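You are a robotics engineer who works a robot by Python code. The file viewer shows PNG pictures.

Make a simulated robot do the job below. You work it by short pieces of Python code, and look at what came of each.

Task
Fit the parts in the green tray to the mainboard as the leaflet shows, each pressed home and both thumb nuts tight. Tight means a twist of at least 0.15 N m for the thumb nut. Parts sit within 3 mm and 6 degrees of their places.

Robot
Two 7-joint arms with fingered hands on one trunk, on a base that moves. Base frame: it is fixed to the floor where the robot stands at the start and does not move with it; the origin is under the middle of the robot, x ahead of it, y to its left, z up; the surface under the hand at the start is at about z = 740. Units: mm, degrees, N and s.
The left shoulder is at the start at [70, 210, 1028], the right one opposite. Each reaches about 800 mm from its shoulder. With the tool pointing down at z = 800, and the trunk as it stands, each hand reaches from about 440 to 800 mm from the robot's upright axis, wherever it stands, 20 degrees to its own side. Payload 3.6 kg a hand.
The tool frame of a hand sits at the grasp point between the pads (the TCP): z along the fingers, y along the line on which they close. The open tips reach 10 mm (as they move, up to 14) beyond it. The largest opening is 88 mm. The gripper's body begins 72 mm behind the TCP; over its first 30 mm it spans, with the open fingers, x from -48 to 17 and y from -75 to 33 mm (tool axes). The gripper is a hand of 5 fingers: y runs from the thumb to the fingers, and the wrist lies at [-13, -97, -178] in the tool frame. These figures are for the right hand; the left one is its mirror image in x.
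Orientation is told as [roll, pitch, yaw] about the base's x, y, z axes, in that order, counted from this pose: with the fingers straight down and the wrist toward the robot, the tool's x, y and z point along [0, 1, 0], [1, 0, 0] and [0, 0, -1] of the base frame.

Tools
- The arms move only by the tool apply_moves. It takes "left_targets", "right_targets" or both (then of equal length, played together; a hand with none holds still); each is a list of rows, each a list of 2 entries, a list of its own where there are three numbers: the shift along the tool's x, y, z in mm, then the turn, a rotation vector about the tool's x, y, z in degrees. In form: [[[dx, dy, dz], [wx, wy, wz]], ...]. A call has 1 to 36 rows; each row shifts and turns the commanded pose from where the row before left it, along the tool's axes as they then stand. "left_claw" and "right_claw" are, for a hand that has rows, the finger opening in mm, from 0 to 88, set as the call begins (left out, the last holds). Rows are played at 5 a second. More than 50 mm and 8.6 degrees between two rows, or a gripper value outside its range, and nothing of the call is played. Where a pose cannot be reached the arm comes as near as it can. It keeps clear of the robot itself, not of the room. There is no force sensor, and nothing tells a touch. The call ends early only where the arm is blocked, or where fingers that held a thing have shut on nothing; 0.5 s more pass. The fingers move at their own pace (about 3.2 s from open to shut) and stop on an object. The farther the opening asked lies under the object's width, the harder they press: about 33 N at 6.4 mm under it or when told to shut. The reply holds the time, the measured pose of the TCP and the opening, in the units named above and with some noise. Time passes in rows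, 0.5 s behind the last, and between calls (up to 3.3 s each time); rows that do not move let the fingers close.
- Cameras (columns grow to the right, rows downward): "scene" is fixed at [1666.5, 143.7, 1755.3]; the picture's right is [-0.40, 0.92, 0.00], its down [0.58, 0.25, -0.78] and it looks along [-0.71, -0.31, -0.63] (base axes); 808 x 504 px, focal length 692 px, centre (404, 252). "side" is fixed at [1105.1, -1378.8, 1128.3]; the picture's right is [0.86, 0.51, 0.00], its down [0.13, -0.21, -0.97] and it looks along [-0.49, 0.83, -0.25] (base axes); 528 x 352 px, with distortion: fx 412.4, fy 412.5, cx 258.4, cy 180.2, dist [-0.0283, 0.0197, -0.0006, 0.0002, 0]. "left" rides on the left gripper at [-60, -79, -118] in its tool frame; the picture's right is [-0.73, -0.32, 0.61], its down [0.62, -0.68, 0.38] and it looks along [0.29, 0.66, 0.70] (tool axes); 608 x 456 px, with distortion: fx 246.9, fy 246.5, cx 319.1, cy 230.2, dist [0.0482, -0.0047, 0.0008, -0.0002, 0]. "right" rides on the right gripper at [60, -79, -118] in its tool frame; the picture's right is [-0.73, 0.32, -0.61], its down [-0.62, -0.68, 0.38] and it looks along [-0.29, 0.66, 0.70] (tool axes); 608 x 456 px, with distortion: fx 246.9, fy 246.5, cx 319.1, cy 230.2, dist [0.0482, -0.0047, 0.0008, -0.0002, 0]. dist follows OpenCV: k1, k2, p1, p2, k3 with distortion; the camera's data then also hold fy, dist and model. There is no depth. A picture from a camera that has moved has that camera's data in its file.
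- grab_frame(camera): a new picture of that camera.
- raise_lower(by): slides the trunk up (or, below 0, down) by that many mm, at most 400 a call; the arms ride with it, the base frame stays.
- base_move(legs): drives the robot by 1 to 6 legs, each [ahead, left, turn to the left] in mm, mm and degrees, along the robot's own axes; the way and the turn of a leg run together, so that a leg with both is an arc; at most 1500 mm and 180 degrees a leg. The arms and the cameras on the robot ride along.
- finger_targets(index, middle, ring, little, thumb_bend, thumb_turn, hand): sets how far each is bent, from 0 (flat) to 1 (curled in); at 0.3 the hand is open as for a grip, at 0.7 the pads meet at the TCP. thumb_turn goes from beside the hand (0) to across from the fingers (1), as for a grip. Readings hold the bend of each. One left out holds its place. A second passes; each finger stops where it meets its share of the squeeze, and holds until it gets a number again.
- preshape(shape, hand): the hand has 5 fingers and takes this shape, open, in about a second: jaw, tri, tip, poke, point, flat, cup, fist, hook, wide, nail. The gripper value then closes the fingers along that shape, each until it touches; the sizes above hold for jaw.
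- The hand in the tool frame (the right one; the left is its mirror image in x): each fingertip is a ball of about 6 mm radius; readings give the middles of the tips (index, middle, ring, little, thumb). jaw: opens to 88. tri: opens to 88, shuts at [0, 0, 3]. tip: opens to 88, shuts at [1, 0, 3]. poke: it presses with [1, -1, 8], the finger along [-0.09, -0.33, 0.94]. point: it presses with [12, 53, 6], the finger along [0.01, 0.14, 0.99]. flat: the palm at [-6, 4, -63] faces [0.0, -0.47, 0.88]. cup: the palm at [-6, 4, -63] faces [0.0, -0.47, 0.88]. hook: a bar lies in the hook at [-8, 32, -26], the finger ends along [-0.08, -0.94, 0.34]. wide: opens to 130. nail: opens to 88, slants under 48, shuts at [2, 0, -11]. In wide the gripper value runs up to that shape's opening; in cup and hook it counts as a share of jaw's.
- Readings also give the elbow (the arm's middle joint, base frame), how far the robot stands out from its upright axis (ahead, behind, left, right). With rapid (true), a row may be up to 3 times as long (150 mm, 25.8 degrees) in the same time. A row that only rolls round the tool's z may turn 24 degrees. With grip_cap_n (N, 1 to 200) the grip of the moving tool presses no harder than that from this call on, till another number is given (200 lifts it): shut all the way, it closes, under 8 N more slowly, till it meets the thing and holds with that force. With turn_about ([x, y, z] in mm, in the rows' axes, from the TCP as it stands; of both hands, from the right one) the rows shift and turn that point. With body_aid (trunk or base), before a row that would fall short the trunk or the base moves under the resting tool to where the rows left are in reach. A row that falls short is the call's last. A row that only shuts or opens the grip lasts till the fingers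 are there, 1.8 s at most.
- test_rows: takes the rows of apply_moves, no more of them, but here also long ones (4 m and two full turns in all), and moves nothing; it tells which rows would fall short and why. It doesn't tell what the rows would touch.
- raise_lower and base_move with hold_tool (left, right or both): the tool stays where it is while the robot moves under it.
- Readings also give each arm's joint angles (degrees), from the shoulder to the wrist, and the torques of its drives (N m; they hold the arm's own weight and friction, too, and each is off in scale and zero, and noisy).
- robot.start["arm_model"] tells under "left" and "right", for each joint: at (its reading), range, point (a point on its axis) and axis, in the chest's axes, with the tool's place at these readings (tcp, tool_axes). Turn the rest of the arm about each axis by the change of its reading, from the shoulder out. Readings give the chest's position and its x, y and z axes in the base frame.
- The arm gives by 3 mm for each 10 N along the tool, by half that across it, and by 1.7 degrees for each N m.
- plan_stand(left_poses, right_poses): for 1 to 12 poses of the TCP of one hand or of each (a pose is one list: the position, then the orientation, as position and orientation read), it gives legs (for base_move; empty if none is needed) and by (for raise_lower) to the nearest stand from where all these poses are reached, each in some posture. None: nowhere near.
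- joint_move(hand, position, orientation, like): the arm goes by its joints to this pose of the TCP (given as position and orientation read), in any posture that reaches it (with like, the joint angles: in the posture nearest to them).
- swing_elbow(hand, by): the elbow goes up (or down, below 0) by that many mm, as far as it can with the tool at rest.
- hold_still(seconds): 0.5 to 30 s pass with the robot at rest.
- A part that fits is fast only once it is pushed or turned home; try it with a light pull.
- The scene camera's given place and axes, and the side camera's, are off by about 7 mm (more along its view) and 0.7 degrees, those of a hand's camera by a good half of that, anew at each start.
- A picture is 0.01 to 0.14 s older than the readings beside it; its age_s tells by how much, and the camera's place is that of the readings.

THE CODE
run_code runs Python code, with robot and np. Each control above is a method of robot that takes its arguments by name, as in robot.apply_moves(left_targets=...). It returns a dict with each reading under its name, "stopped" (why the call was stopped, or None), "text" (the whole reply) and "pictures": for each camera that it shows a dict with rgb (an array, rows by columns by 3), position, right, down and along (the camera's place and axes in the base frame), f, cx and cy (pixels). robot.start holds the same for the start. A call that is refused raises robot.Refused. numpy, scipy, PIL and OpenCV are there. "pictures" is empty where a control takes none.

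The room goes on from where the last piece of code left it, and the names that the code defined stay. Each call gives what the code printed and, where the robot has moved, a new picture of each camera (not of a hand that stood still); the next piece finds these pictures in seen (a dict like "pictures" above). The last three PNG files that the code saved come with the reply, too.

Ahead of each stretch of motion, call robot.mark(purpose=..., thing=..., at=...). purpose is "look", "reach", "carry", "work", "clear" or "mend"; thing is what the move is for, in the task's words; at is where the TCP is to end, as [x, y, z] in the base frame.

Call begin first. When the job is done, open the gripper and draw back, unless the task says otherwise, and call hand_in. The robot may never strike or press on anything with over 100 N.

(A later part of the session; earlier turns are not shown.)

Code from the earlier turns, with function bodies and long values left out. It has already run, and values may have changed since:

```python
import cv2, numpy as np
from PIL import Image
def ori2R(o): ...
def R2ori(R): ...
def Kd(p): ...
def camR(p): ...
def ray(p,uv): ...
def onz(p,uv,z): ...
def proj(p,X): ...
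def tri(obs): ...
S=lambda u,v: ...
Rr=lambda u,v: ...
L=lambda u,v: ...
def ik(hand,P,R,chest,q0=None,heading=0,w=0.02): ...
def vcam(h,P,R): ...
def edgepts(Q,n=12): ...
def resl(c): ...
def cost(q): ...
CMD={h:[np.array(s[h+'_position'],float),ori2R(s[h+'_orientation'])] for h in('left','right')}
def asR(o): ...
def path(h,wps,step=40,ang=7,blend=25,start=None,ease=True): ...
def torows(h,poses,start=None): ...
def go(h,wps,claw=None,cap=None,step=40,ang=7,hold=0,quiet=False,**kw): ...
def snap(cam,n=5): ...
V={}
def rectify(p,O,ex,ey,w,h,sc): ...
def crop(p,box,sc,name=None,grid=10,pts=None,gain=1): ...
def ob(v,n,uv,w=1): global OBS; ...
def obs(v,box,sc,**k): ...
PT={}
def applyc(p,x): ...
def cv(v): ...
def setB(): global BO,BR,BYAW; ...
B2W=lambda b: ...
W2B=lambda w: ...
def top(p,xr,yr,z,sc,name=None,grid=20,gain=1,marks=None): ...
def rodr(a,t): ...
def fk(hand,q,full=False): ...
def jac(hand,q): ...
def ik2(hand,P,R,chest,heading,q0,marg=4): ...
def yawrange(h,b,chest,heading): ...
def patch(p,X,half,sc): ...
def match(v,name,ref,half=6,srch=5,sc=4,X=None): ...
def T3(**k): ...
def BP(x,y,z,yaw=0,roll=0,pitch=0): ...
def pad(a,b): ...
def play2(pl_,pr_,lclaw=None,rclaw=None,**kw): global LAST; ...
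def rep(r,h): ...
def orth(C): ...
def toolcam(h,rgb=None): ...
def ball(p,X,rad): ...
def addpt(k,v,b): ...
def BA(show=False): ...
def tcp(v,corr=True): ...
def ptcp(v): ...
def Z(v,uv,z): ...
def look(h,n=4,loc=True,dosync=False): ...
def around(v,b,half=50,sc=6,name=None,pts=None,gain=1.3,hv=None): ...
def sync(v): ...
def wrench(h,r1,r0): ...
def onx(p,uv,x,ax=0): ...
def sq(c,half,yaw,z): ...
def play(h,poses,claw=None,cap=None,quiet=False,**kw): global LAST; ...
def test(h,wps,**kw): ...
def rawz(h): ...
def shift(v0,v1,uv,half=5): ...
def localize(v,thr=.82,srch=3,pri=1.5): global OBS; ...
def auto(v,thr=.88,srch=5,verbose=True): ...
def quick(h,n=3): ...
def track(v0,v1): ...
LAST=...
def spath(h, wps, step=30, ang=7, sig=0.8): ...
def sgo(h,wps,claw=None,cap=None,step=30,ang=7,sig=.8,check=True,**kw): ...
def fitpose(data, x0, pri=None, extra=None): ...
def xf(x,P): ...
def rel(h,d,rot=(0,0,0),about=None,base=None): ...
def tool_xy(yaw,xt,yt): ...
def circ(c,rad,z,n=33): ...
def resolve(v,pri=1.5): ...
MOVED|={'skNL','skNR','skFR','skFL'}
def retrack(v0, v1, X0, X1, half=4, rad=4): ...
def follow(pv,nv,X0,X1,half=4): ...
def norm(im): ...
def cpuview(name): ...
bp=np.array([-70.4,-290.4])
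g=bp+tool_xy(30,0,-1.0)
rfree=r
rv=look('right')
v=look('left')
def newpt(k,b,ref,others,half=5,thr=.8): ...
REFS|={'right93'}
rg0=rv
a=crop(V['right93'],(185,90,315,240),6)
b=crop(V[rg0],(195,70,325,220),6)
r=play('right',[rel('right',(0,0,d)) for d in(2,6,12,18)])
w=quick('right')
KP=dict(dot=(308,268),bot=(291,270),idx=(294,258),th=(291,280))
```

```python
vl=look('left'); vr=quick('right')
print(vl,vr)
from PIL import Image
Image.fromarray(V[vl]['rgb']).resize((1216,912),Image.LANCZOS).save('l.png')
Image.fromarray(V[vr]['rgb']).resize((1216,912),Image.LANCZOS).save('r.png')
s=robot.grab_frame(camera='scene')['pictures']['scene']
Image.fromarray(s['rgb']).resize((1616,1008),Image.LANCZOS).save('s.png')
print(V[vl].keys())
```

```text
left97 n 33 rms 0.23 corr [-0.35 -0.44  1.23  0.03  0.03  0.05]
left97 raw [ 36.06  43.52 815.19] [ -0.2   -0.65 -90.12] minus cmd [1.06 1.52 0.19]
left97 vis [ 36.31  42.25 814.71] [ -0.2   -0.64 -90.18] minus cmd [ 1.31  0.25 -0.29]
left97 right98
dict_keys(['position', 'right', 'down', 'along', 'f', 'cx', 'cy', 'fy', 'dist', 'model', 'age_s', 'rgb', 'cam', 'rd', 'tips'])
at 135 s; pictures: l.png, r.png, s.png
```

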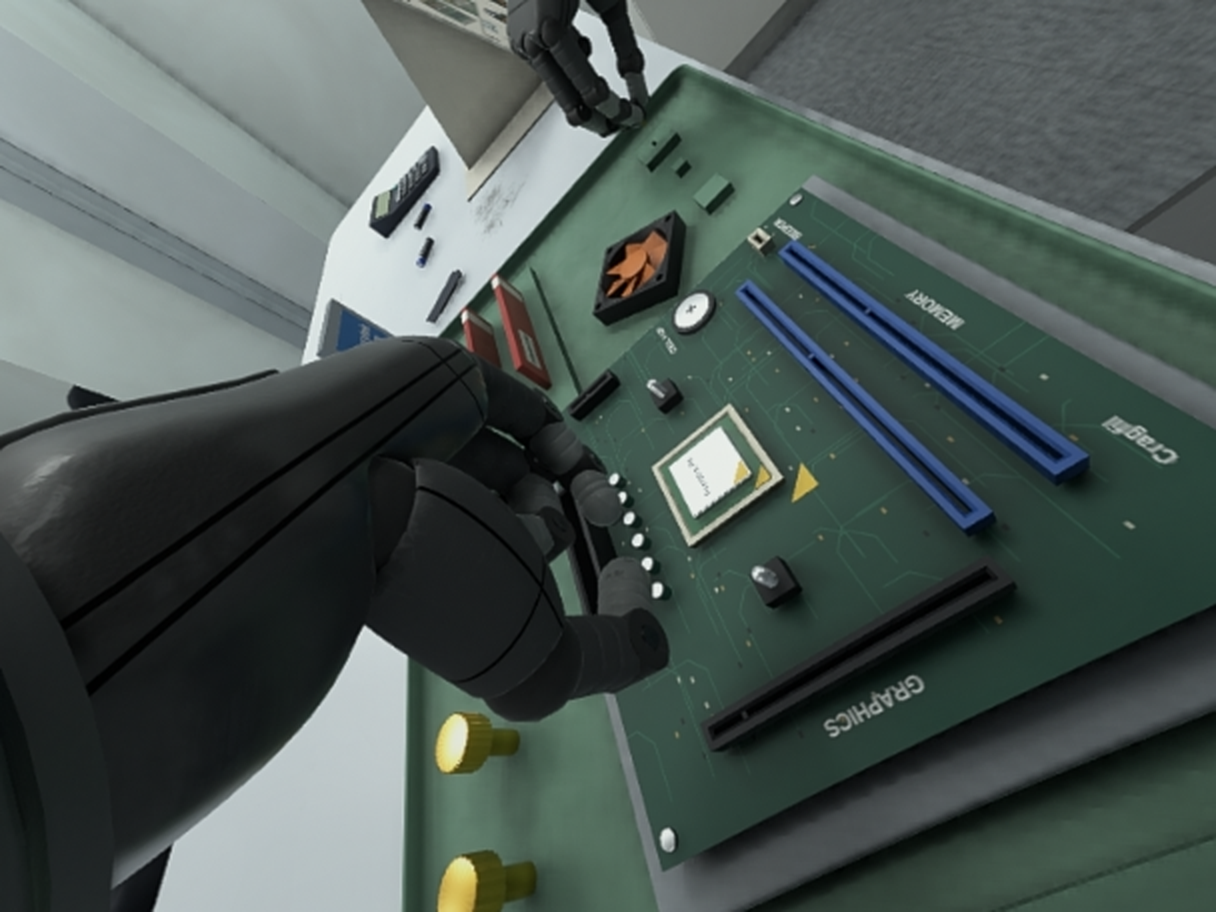

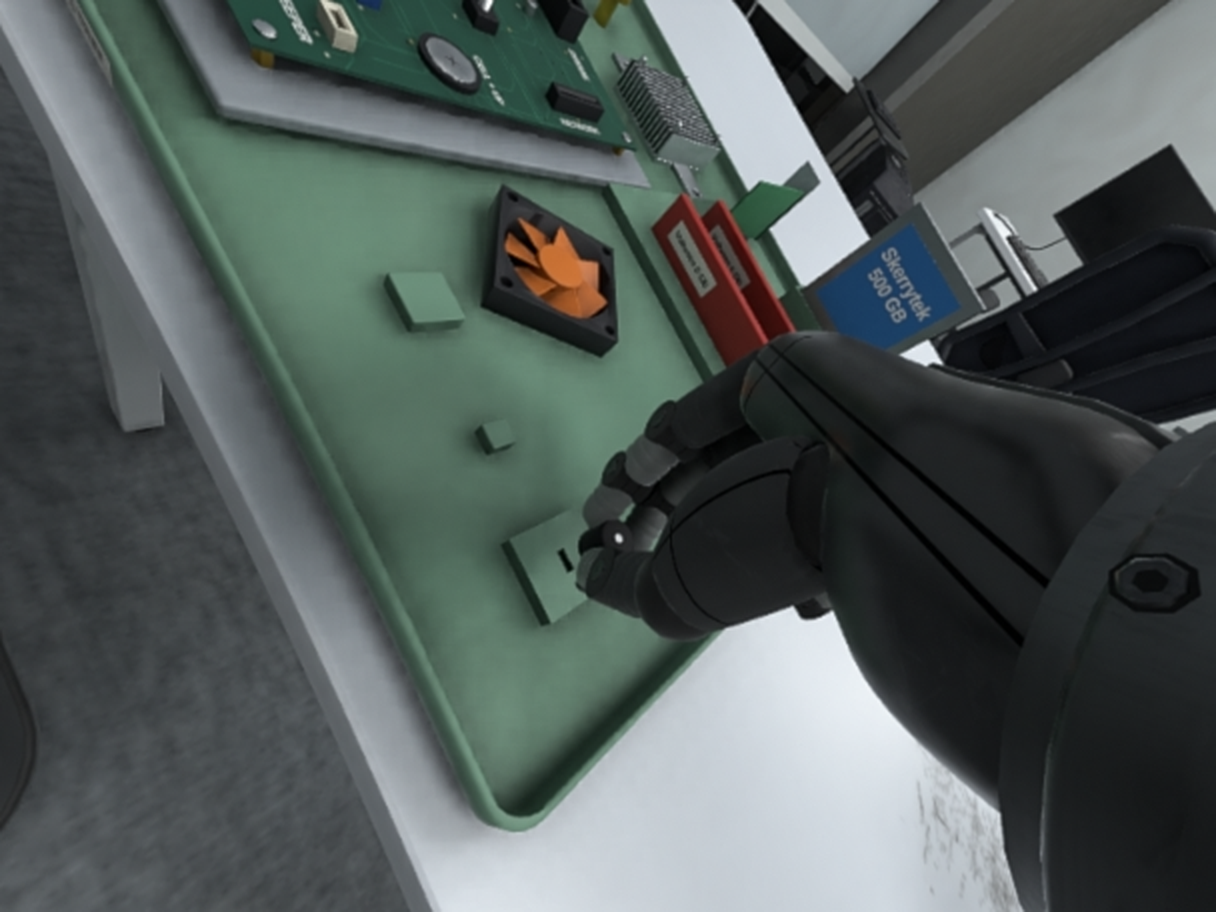

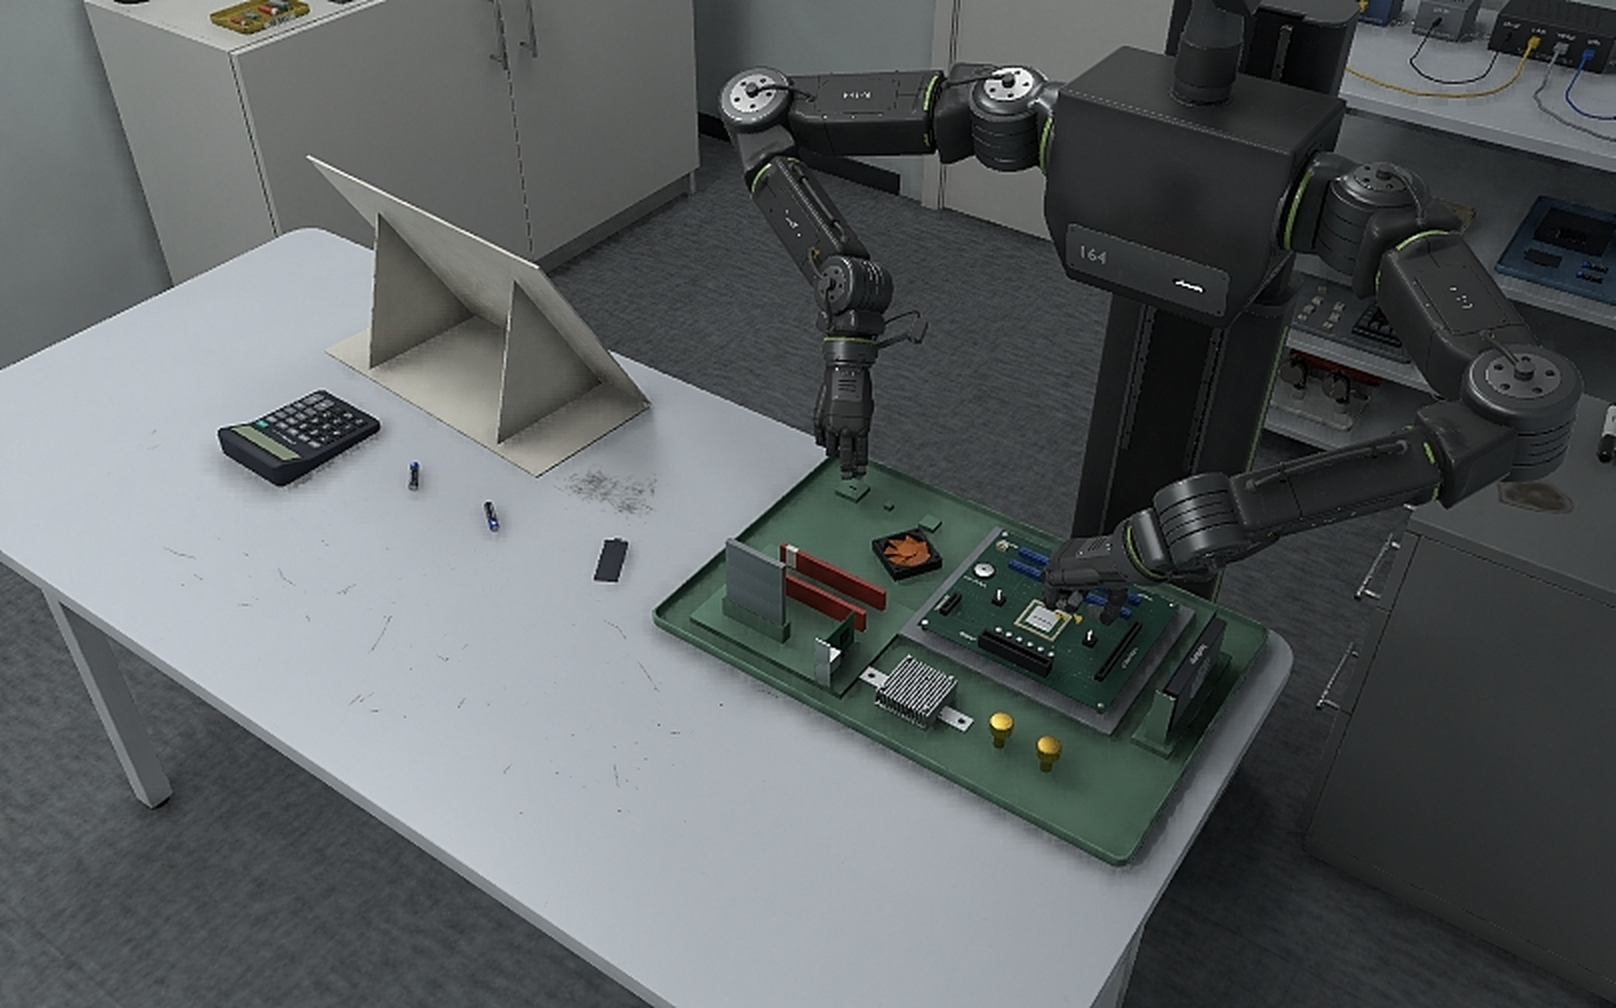

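```python
print(PT['beep'],PT['pA'],PT['pB'])
try:
    print(W2B(PT['beep']))
except Exception as e: print(e)
tc=toolcam('right')
for z in [-1,-0.3,0.5,1.5]:
    print(z, onx(tc,(309,268.7),z,2))
localize(vr)
print(tcp(vr), tcp(vr,False))
crop(V[vr],(240,230,350,320),10,'a.png')
crop(V['right94'],(240,230,350,320),10,'b.png')
```

```text
[ 463.44 -281.08  762.49] [ 452.25 -263.03  750.2 ] [ 445.36 -292.17  750.2 ]
[ -70.25 -290.38  762.49]
-1 [ 0.02  2.   -1.  ]
-0.3 [-0.31  2.48 -0.3 ]
0.5 [-0.68  3.03  0.5 ]
1.5 [-1.15  3.72  1.5 ]
right98 n 7 rms 0.34 corr [-0.69  1.03  1.3   0.02  0.05  0.06]
(array([ 461.83, -282.13,  779.64]), array([[-0.3 ,  0.95,  0.  ],
       [ 0.95,  0.3 , -0.  ],
       [-0.  , -0.  , -1.  ]])) (array([ 461.64, -281.59,  781.27]), array([[-0.3 ,  0.95, -0.  ],
       [ 0.95,  0.3 , -0.  ],
       [-0.  , -0.  , -1.  ]]))
at 135 s; pictures: a.png, b.png
```

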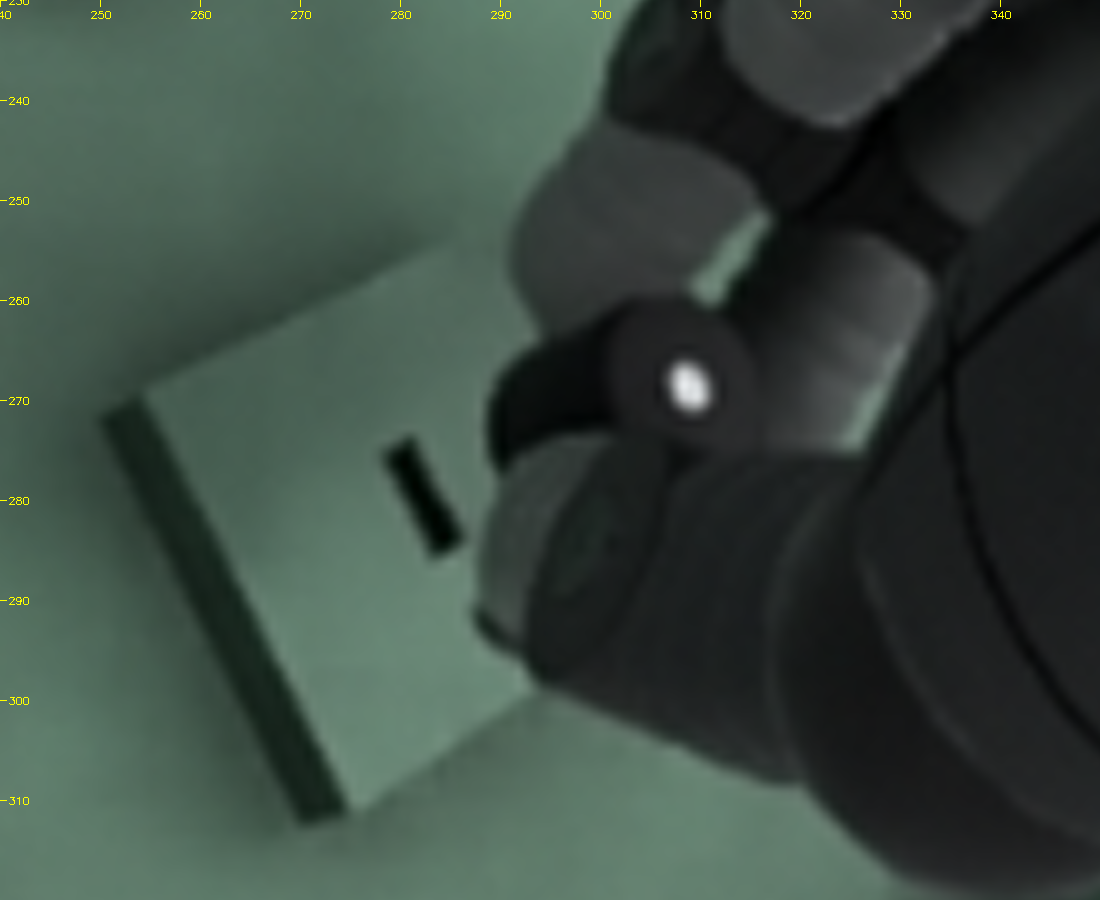

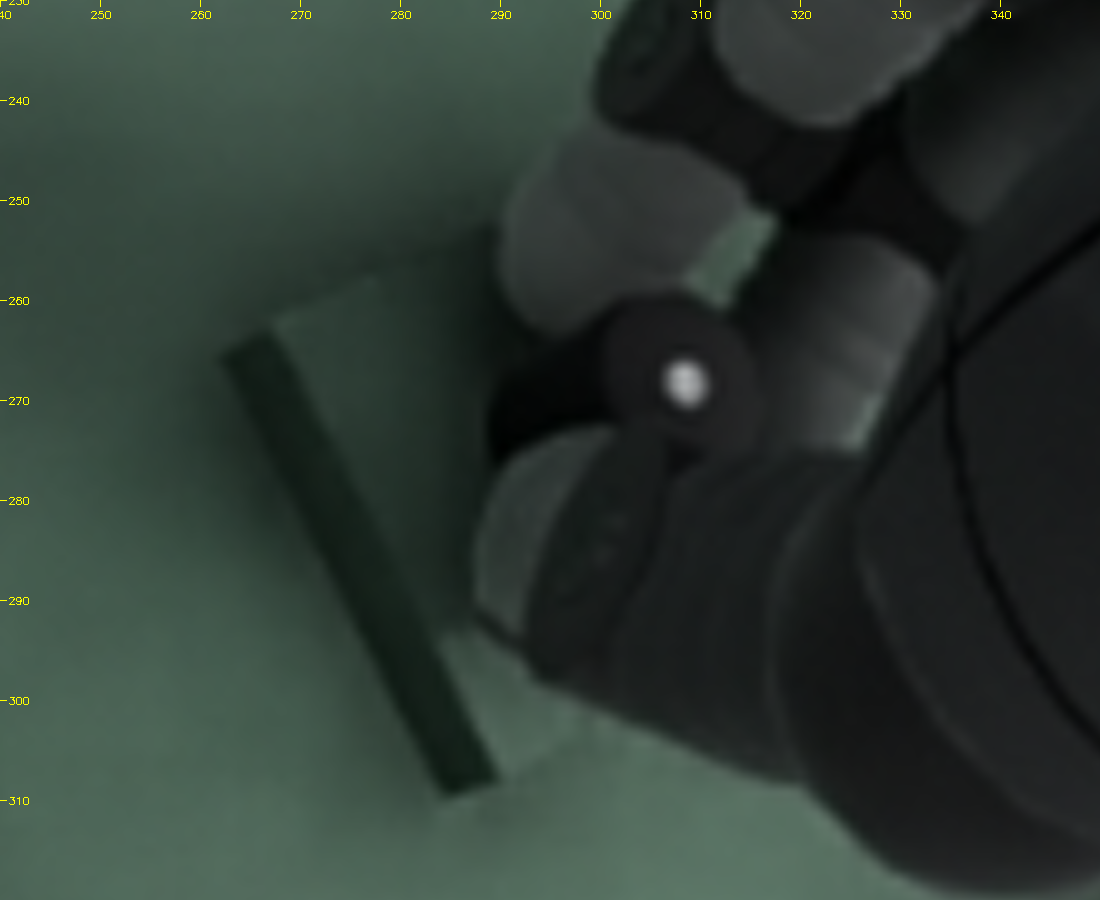

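```python
ob('right94','pA',(266.3,262.5)); ob('right94','pB',(289.8,308)); resolve('right94')
p,R=tcp('right94'); print(W2B(p))
for b in [(-70.25,-290.38,762.5),(-70.4,-290.4,750.2)]:
    print(R.T@(B2W(np.array(b))-p))
print(proj(cv('right94'),PT['beep']))
print(Z(vr,(282.3,279.6),750.2),Z(vr,(280,274.5),750.2),Z(vr,(284.8,284.8),750.2), Z(vr,(254,269.2),750.2), Z(vr,(274.6,311.2),750.2))
print(W2B(tcp(vr)[0]))
```

```text
[[0.5, -0.1], [-0.7, 0.1]]
right94 raw [ -70.61 -291.42  763.27] [-0.08  0.08 29.98] minus cmd [  0.66  -0.52 -17.03]
right94 vis [ -71.31 -291.36  762.65] [-0.05  0.09 29.94] minus cmd [ -0.04  -0.46 -17.65]
[ -71.31 -291.36  762.65]
[0.32 1.4  0.14]
[ 0.39  1.28 12.44]
[307.18 269.71]
[ -69.98 -289.77  750.2 ] [ -69.77 -285.96  750.2 ] [ -70.09 -293.7   750.2 ] [ -85.32 -274.9   750.2 ] [ -85.59 -304.63  750.2 ]
[ -71.6  -291.74  779.64]
at 135 s; pictures: none, as the robot has not moved
```

```python
tc=toolcam('right',V[vr]['rgb'])
th=np.linspace(0,2*np.pi,41)
def ring(c,r): return [np.array([c[0]+r*np.cos(t),c[1]+r*np.sin(t),c[2]]) for t in th]
c=onx(tc,(308.9,268.6),-0.2,2)
print(c)
import cv2
def overlay(p,box,sc,name,curves,gain=2.0,cols=None):
    x0,y0,x1,y1=box
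    im=np.clip(p['rgb'][y0:y1,x0:x1].astype(float)*gain,0,255).astype(np.uint8)
    im=cv2.resize(im,None,fx=sc,fy=sc,interpolation=cv2.INTER_CUBIC)
    im=np.ascontiguousarray(im)
    CC=[(255,0,0),(0,255,255),(255,255,0),(255,0,255),(0,255,0)]
    for i,cu in enumerate(curves):
        uv=np.array([proj(p,np.array(X,float)) for X in cu])
        q=((uv-[x0,y0]+PO)*sc*16).astype(np.int32)
        if len(q)==1: cv2.circle(im,tuple(int(a) for a in q[0]),40,CC[i%5],1,cv2.LINE_AA,4)
        else: cv2.polylines(im,[q],False,CC[i%5] if cols is None else cols[i],1,cv2.LINE_AA,4)
    for x in range((x0+9)//10*10,x1,10):
        cv2.line(im,((x-x0)*sc,0),((x-x0)*sc,6),(255,255,0),1); cv2.putText(im,str(x),((x-x0)*sc-10,18),0,0.35,(255,255,0),1)
    for y in range((y0+9)//10*10,y1,10):
        cv2.line(im,(0,(y-y0)*sc),(6,(y-y0)*sc),(255,255,0),1); cv2.putText(im,str(y),(8,(y-y0)*sc+4),0,0.35,(255,255,0),1)
    Image.fromarray(im).save(name)
PO=0
import dis
overlay(tc,(270,240,340,305),14,'a.png',[ring(c,5.5),ring(c+[0,0,12.3],5.5),[c]],gain=3)
crop(tc,(270,240,340,305),14,'b.png',pts=[(308.9,268.6)],gain=3)
```

```text
[-0.27  2.56 -0.2 ]
at 135 s; pictures: a.png, b.png
```

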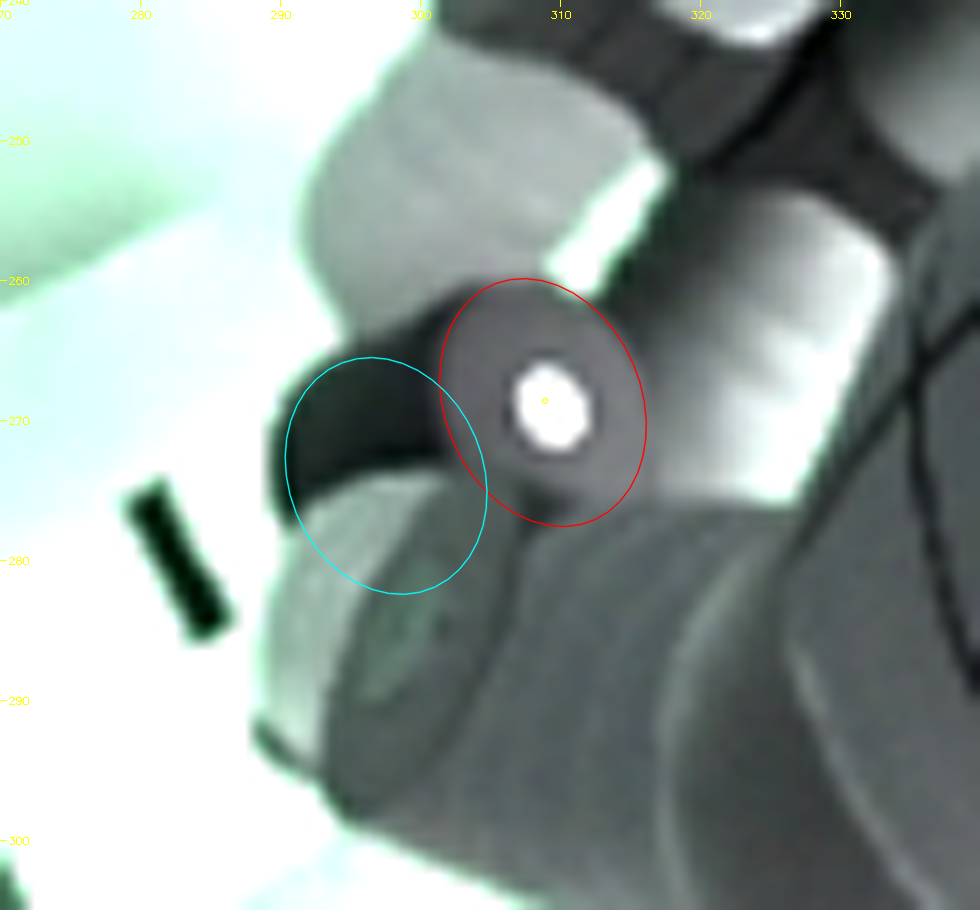

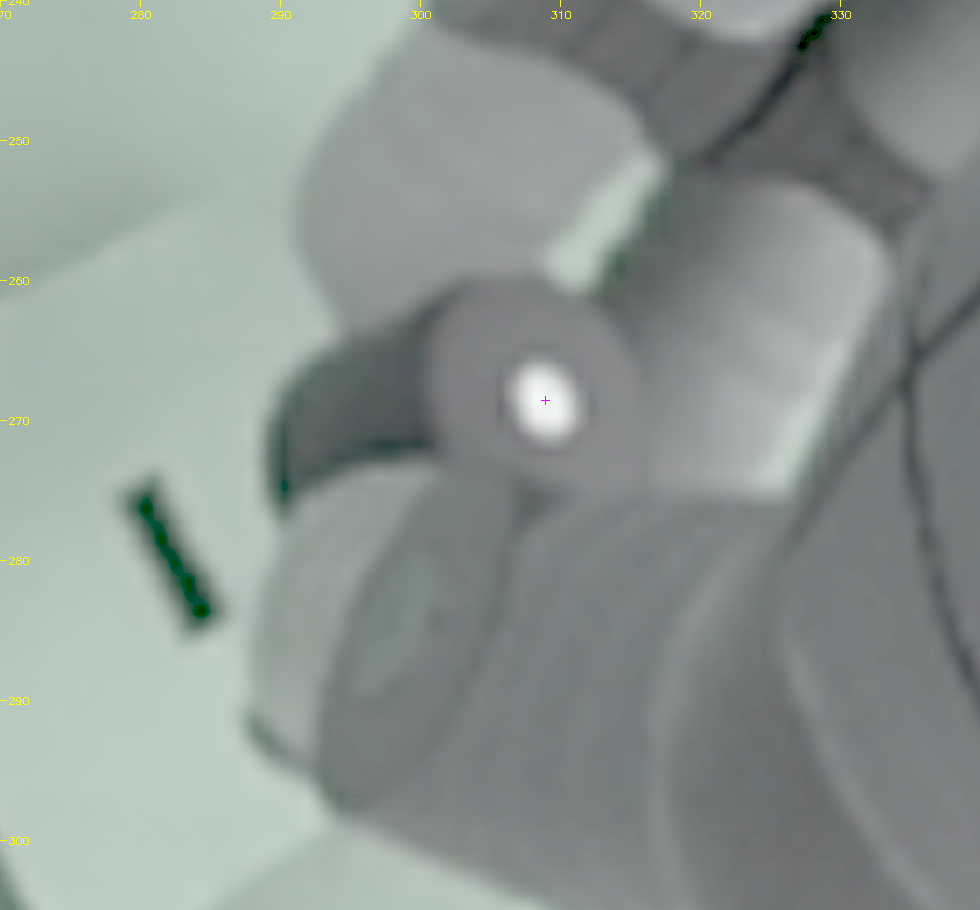

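```python
PO=0.5
sync(vr)
robot.mark(purpose='carry',thing='beeper',at=B2W(np.array([-63.9,-91.35,781.5])).tolist())
r=sgo('right',[BP(-70,-270,800,30),BP(-65,-120,803,30),BP(-63.9,-91.35,793,30)],step=26)
vr=look('right'); vl=look('left'); rfree=LAST
around(vr,(-62.2,-90,775),40,12,'a.png',pts=[(-62.24,-90.04,769.4)],gain=1.8)
around(vl,(-62.2,-90,775),30,16,'b.png',pts=[(-62.24,-90.04,769.4)],gain=1.8)
```

```text
right t 137.9 stop None B [-63.98 -90.65 794.5 ] ori [ 0.1   0.   30.13] gap 7.3 | cmd [-63.9  -91.35 793.  ] [ 0.  0. 30.]
   q [69.9, 33.6, -94.3, 128.1, 32.6, -73.7, 70.5] tau [10.3, -0.19, 5.1, 2.64, -0.41, 0.22, 0.1] chest [122.4, 4.0, 1087.9] 
   tips [[7.4, 9.4, 3.3], [-6.9, 8.6, 2.5], [-21.0, -4.6, -53.8], [-31.2, -5.2, -58.1], [-0.4, -7.6, 2.2]]
right99 n 22 rms 0.21 corr [-0.63 -0.1   2.12  0.05  0.15 -0.05]
right99 raw [-64.5  -90.95 795.71] [ 0.22 -0.03 30.22] minus cmd [-0.6   0.4   2.71]
right99 vis [-63.03 -90.48 794.18] [ 0.1  -0.15 30.22] minus cmd [0.87 0.87 1.18]
left100 n 34 rms 0.24 corr [-0.39  0.68  0.8  -0.02  0.05  0.1 ]
left100 raw [ 35.08  42.85 815.78] [ -0.18  -0.77 -90.1 ] minus cmd [0.08 0.85 0.78]
left100 vis [ 35.98  42.74 815.13] [ -0.14  -0.69 -90.18] minus cmd [0.98 0.74 0.13]
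right99 box (np.float64(251.0), np.float64(238.0)) scale 12
left100 box (np.float64(346.0), np.float64(85.0)) scale 16
at 138 s; pictures: scene, right, side, a.png, b.png
```

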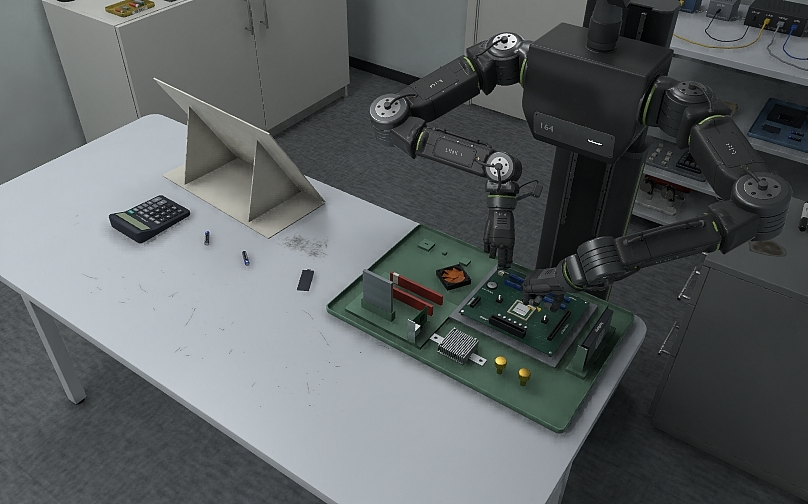

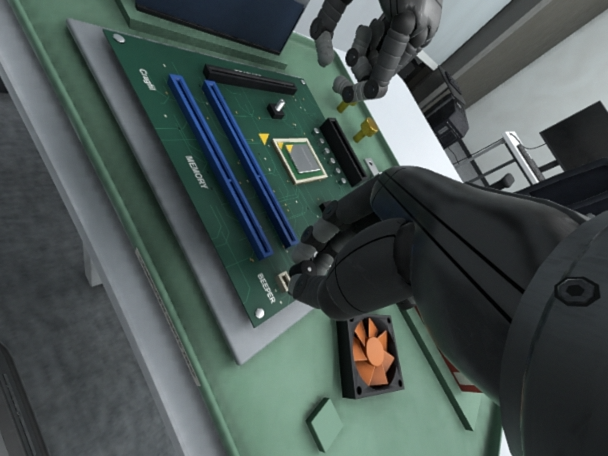

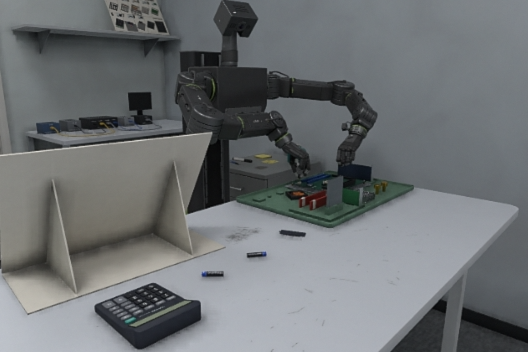

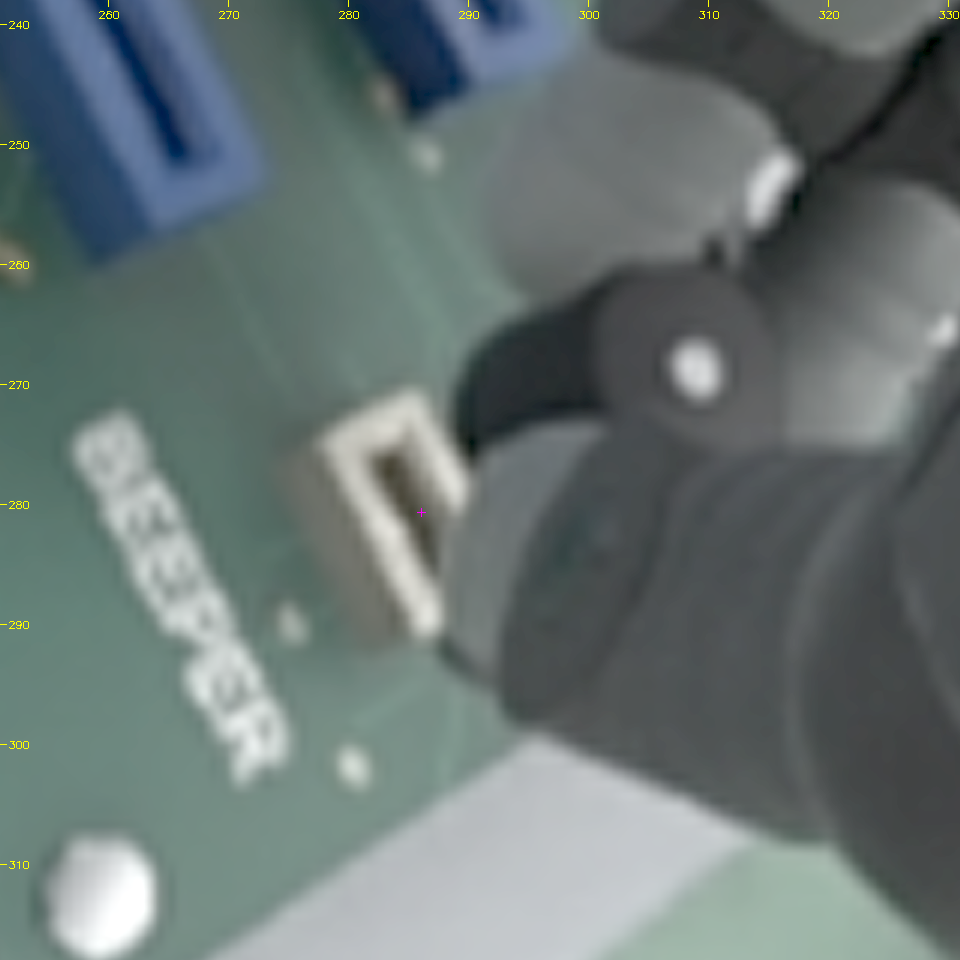

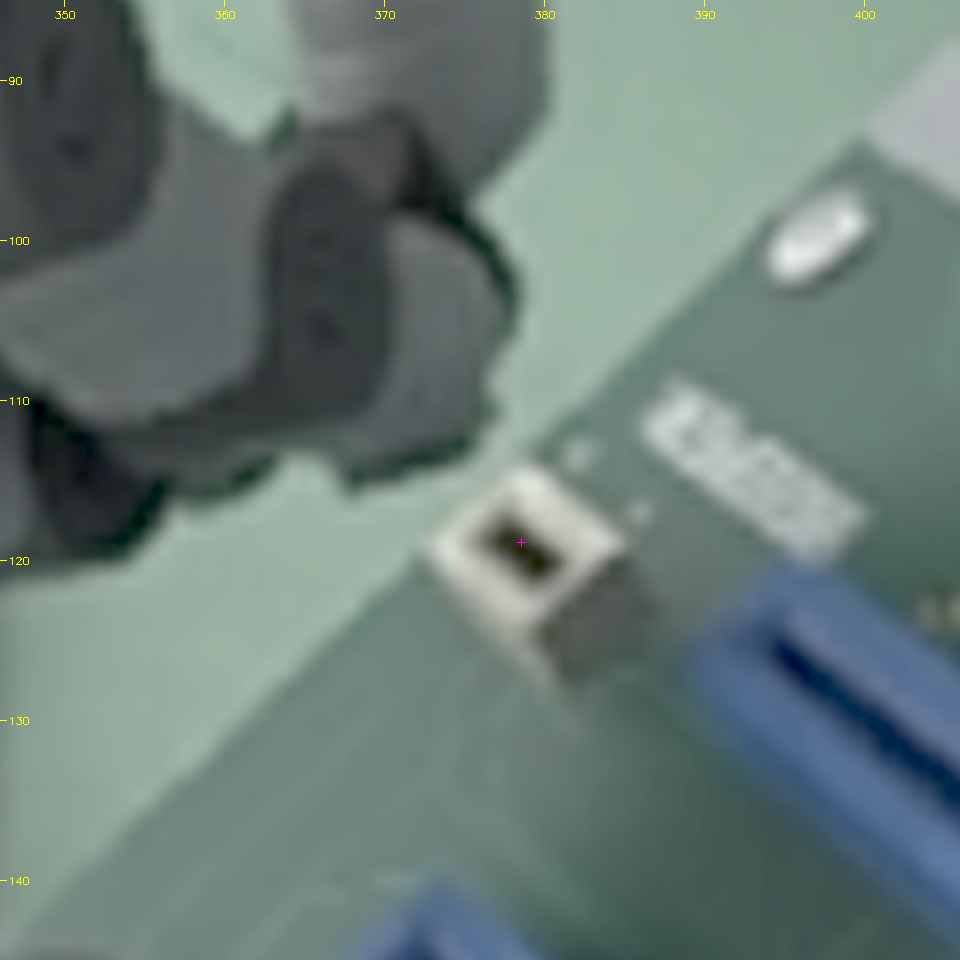

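```python
for uv in [(277.0,274.4),(285.4,270.2),(286.3,291.6)]: print(Z(vr,uv,769.4))
p,R=tcp(vr)
print(W2B(p+R@np.array([0.3,2.1,12.4])))
def rect(c,hx,hy,z): return [B2W(np.array([c[0]+a*hx,c[1]+b*hy,z])) for a,b in [(-1,-1),(1,-1),(1,1),(-1,1),(-1,-1)]]
overlay(cv(vr),(265,255,305,300),20,'a.png',[rect((-62.24,-90.04),3.65,6.4,769.4),rect((-62.24,-90.04),3.65,6.4,763.5),rect((-62.24,-90.04),1.25,4,768.4)],gain=1.2)
```

```text
[-66.3  -83.51 769.4 ]
[-58.91 -83.69 769.4 ]
[-65.89 -96.32 769.4 ]
[-61.35 -89.13 781.79]
at 138 s; pictures: a.png
```

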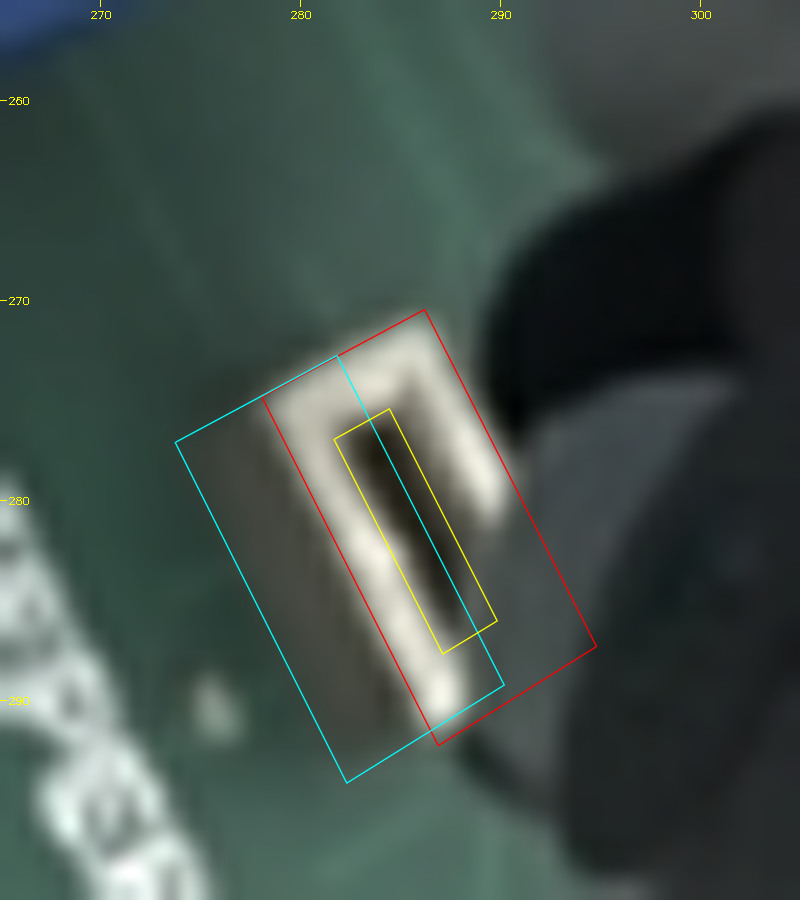

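```python
r=play('right',[rel('right',(-0.6,-0.55,-2)),rel('right',(-1.0,-0.9,-4.5))])
vr=look('right'); rfree=r
p,R=tcp(vr)
print(W2B(p+R@np.array([0.3,2.1,12.4])))
overlay(cv(vr),(265,250,325,300),16,'a.png',[rect((-62.24,-90.04),3.65,6.4,769.4),rect((-62.24,-90.04),3.65,6.4,763.5)],gain=1.5)
```

```text
right t 138.8 stop None B [-64.73 -91.43 791.6 ] ori [ 0.1  -0.1  30.23] gap 7.2 | cmd [-64.9  -92.25 788.5 ] [ 0.  0. 30.]
   q [69.4, 33.8, -94.6, 128.0, 31.8, -73.3, 70.6] tau [10.34, 0.73, 4.9, 2.88, -0.41, 0.29, 0.09] chest [122.5, 4.1, 1087.9] 
   tips [[7.4, 9.4, 3.3], [-6.9, 8.6, 2.5], [-20.8, -3.0, -55.0], [-31.2, -5.2, -58.1], [-0.4, -7.6, 2.2]]
right101 n 21 rms 0.22 corr [-0.17 -0.51  0.96 -0.    0.14  0.04]
right101 raw [-64.7  -91.59 790.48] [ 0.27 -0.04 30.36] minus cmd [0.2  0.66 1.98]
right101 vis [-63.76 -91.15 790.11] [ 0.19 -0.14 30.27] minus cmd [1.14 1.1  1.61]
[-62.09 -89.78 777.72]
at 139 s; pictures: scene, right, side, a.png
```

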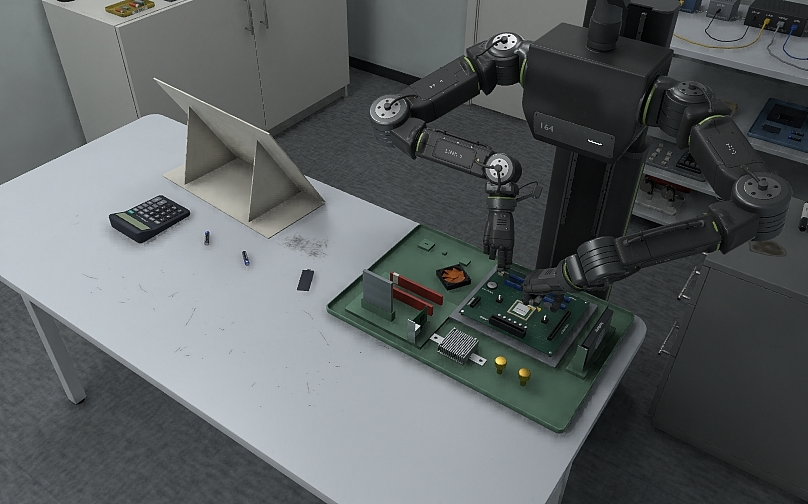

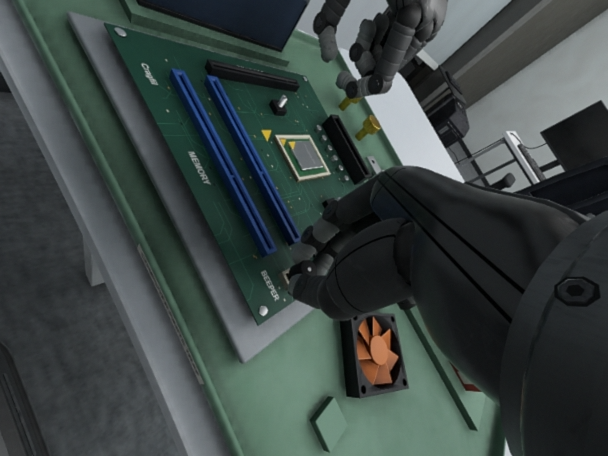

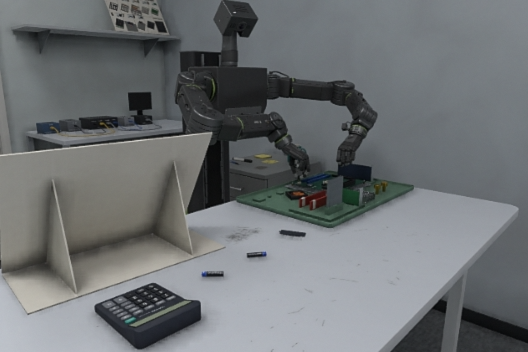

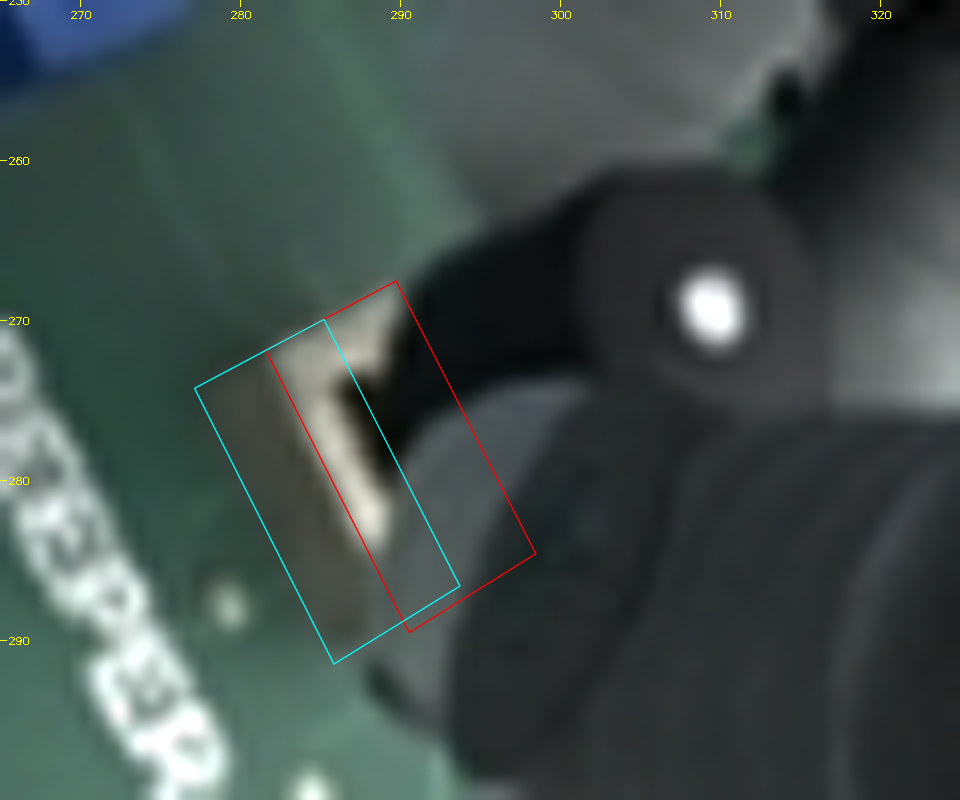

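```python
robot.mark(purpose='work',thing='beeper',at=B2W(np.array([-63.9,-91.35,781.0])).tolist())
v0=vr
r=play('right',[rel('right',(-0.25,-0.25,-2)),rel('right',(-0.25,-0.25,-4)),rel('right',(-0.25,-0.25,-6)),rel('right',(-0.25,-0.25,-7.5))])
vr=look('right')
p,R=tcp(vr)
print(W2B(p+R@np.array([0.3,2.1,12.4])), shift(v0,vr,(309,269),4), wrench('right',r,rfree))
overlay(cv(vr),(265,250,325,300),16,'a.png',[rect((-62.24,-90.04),3.65,6.4,769.4),rect((-62.24,-90.04),3.65,6.4,763.5)],gain=2)
```

```text
right t 139.9 stop None B [-66.31 -92.18 784.7 ] ori [ 0.1  -0.1  30.23] gap 7.3 | cmd [-65.15 -92.5  781.  ] [ 0.  0. 30.]
   q [68.5, 33.9, -95.1, 127.5, 30.7, -72.8, 70.6] tau [9.3, 0.83, 4.07, 2.37, -0.13, 0.2, 0.04] chest [122.3, 4.0, 1088.0] 
   tips [[7.4, 9.4, 3.3], [-7.7, 9.0, 3.1], [-20.8, -3.0, -55.0], [-31.2, -5.2, -58.1], [0.2, -9.9, 2.2]]
right102 n 15 rms 0.22 corr [-0.16  1.55  1.54 -0.01  0.07  0.01]
right102 raw [-64.89 -90.59 785.78] [ 0.22 -0.15 30.31] minus cmd [0.26 1.91 4.78]
right102 vis [-64.22 -91.85 784.11] [ 0.18 -0.19 30.27] minus cmd [0.93 0.65 3.11]
wrench on tool (tool axes) [-0.17 -0.91 -2.71 -0.22  0.01  0.05] | vertical only: F -2.6 at x,y 1.0 22.6
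[-62.54 -90.48 771.71] (np.float64(0.2), np.float64(0.5), 1.0) [-0.17 -0.91 -2.71 -0.22  0.01  0.05]
at 140 s; pictures: scene, right, side, a.png
```

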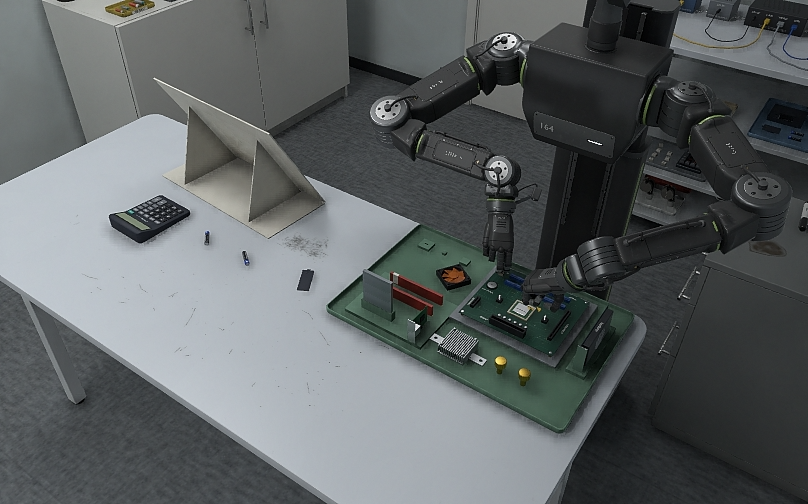

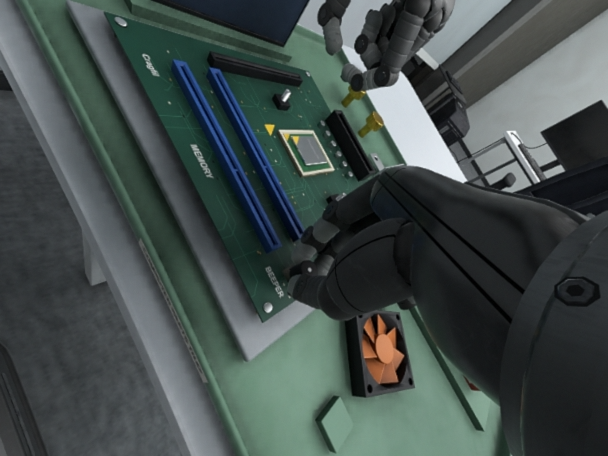

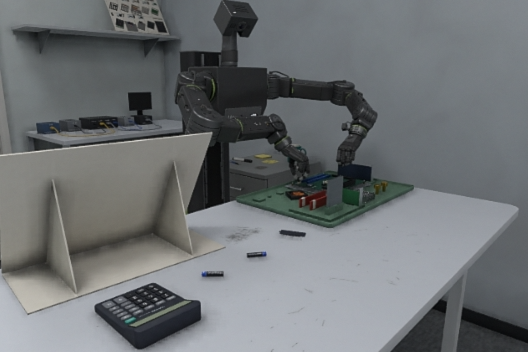

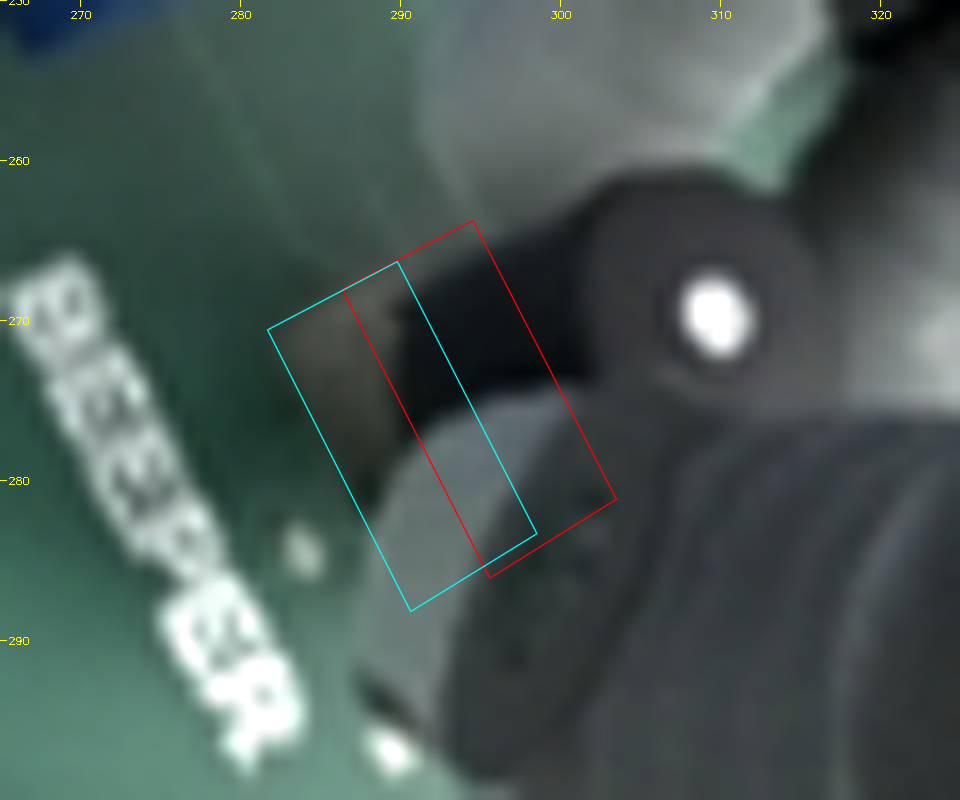

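```python
v1=vr
r=play('right',[rel('right',(0.1,0.15,-1.5)),rel('right',(0.15,0.3,-3)),rel('right',(0.15,0.3,-4.5))])
vr=look('right')
p,R=tcp(vr)
print(W2B(p+R@np.array([0.3,2.1,12.4])), shift(v0,vr,(309,269),4), wrench('right',r,rfree))
overlay(cv(vr),(265,250,325,300),16,'a.png',[rect((-62.24,-90.04),3.65,6.4,769.4),rect((-62.24,-90.04),3.65,6.4,763.5)],gain=2)
```

```text
right t 140.7 stop None B [-65.79 -91.25 784.1 ] ori [ 0.   -0.3  30.23] gap 7.7 | cmd [-65.  -92.2 776.5] [ 0.  0. 30.]
   q [68.2, 33.8, -95.1, 127.3, 30.2, -72.7, 70.6] tau [5.93, -0.4, 1.17, 1.97, 0.89, 0.2, 0.08] chest [122.0, 4.2, 1087.7] 
   tips [[7.2, 9.1, 2.3], [-7.9, 8.2, 1.9], [-20.8, -3.0, -55.0], [-31.2, -5.2, -58.1], [0.2, -9.9, 2.2]]
right103 n 20 rms 0.23 corr [ 0.26  0.34  2.92 -0.01  0.06 -0.06]
right103 raw [-66.2  -91.19 784.45] [ 0.25 -0.44 30.23] minus cmd [-1.2   1.01  7.95]
right103 vis [-63.93 -91.49 782.55] [ 0.16 -0.45 30.24] minus cmd [1.07 0.71 6.05]
wrench on tool (tool axes) [ -5.21  -2.09 -10.89  -0.63   0.5   -0.25] | vertical only: F -10.0 at x,y -33.0 32.3
[-62.2  -90.1  770.17] (np.float64(1.8), np.float64(0.3), 0.99) [ -5.21  -2.09 -10.89  -0.63   0.5   -0.25]
at 141 s; pictures: scene, side, a.png
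```

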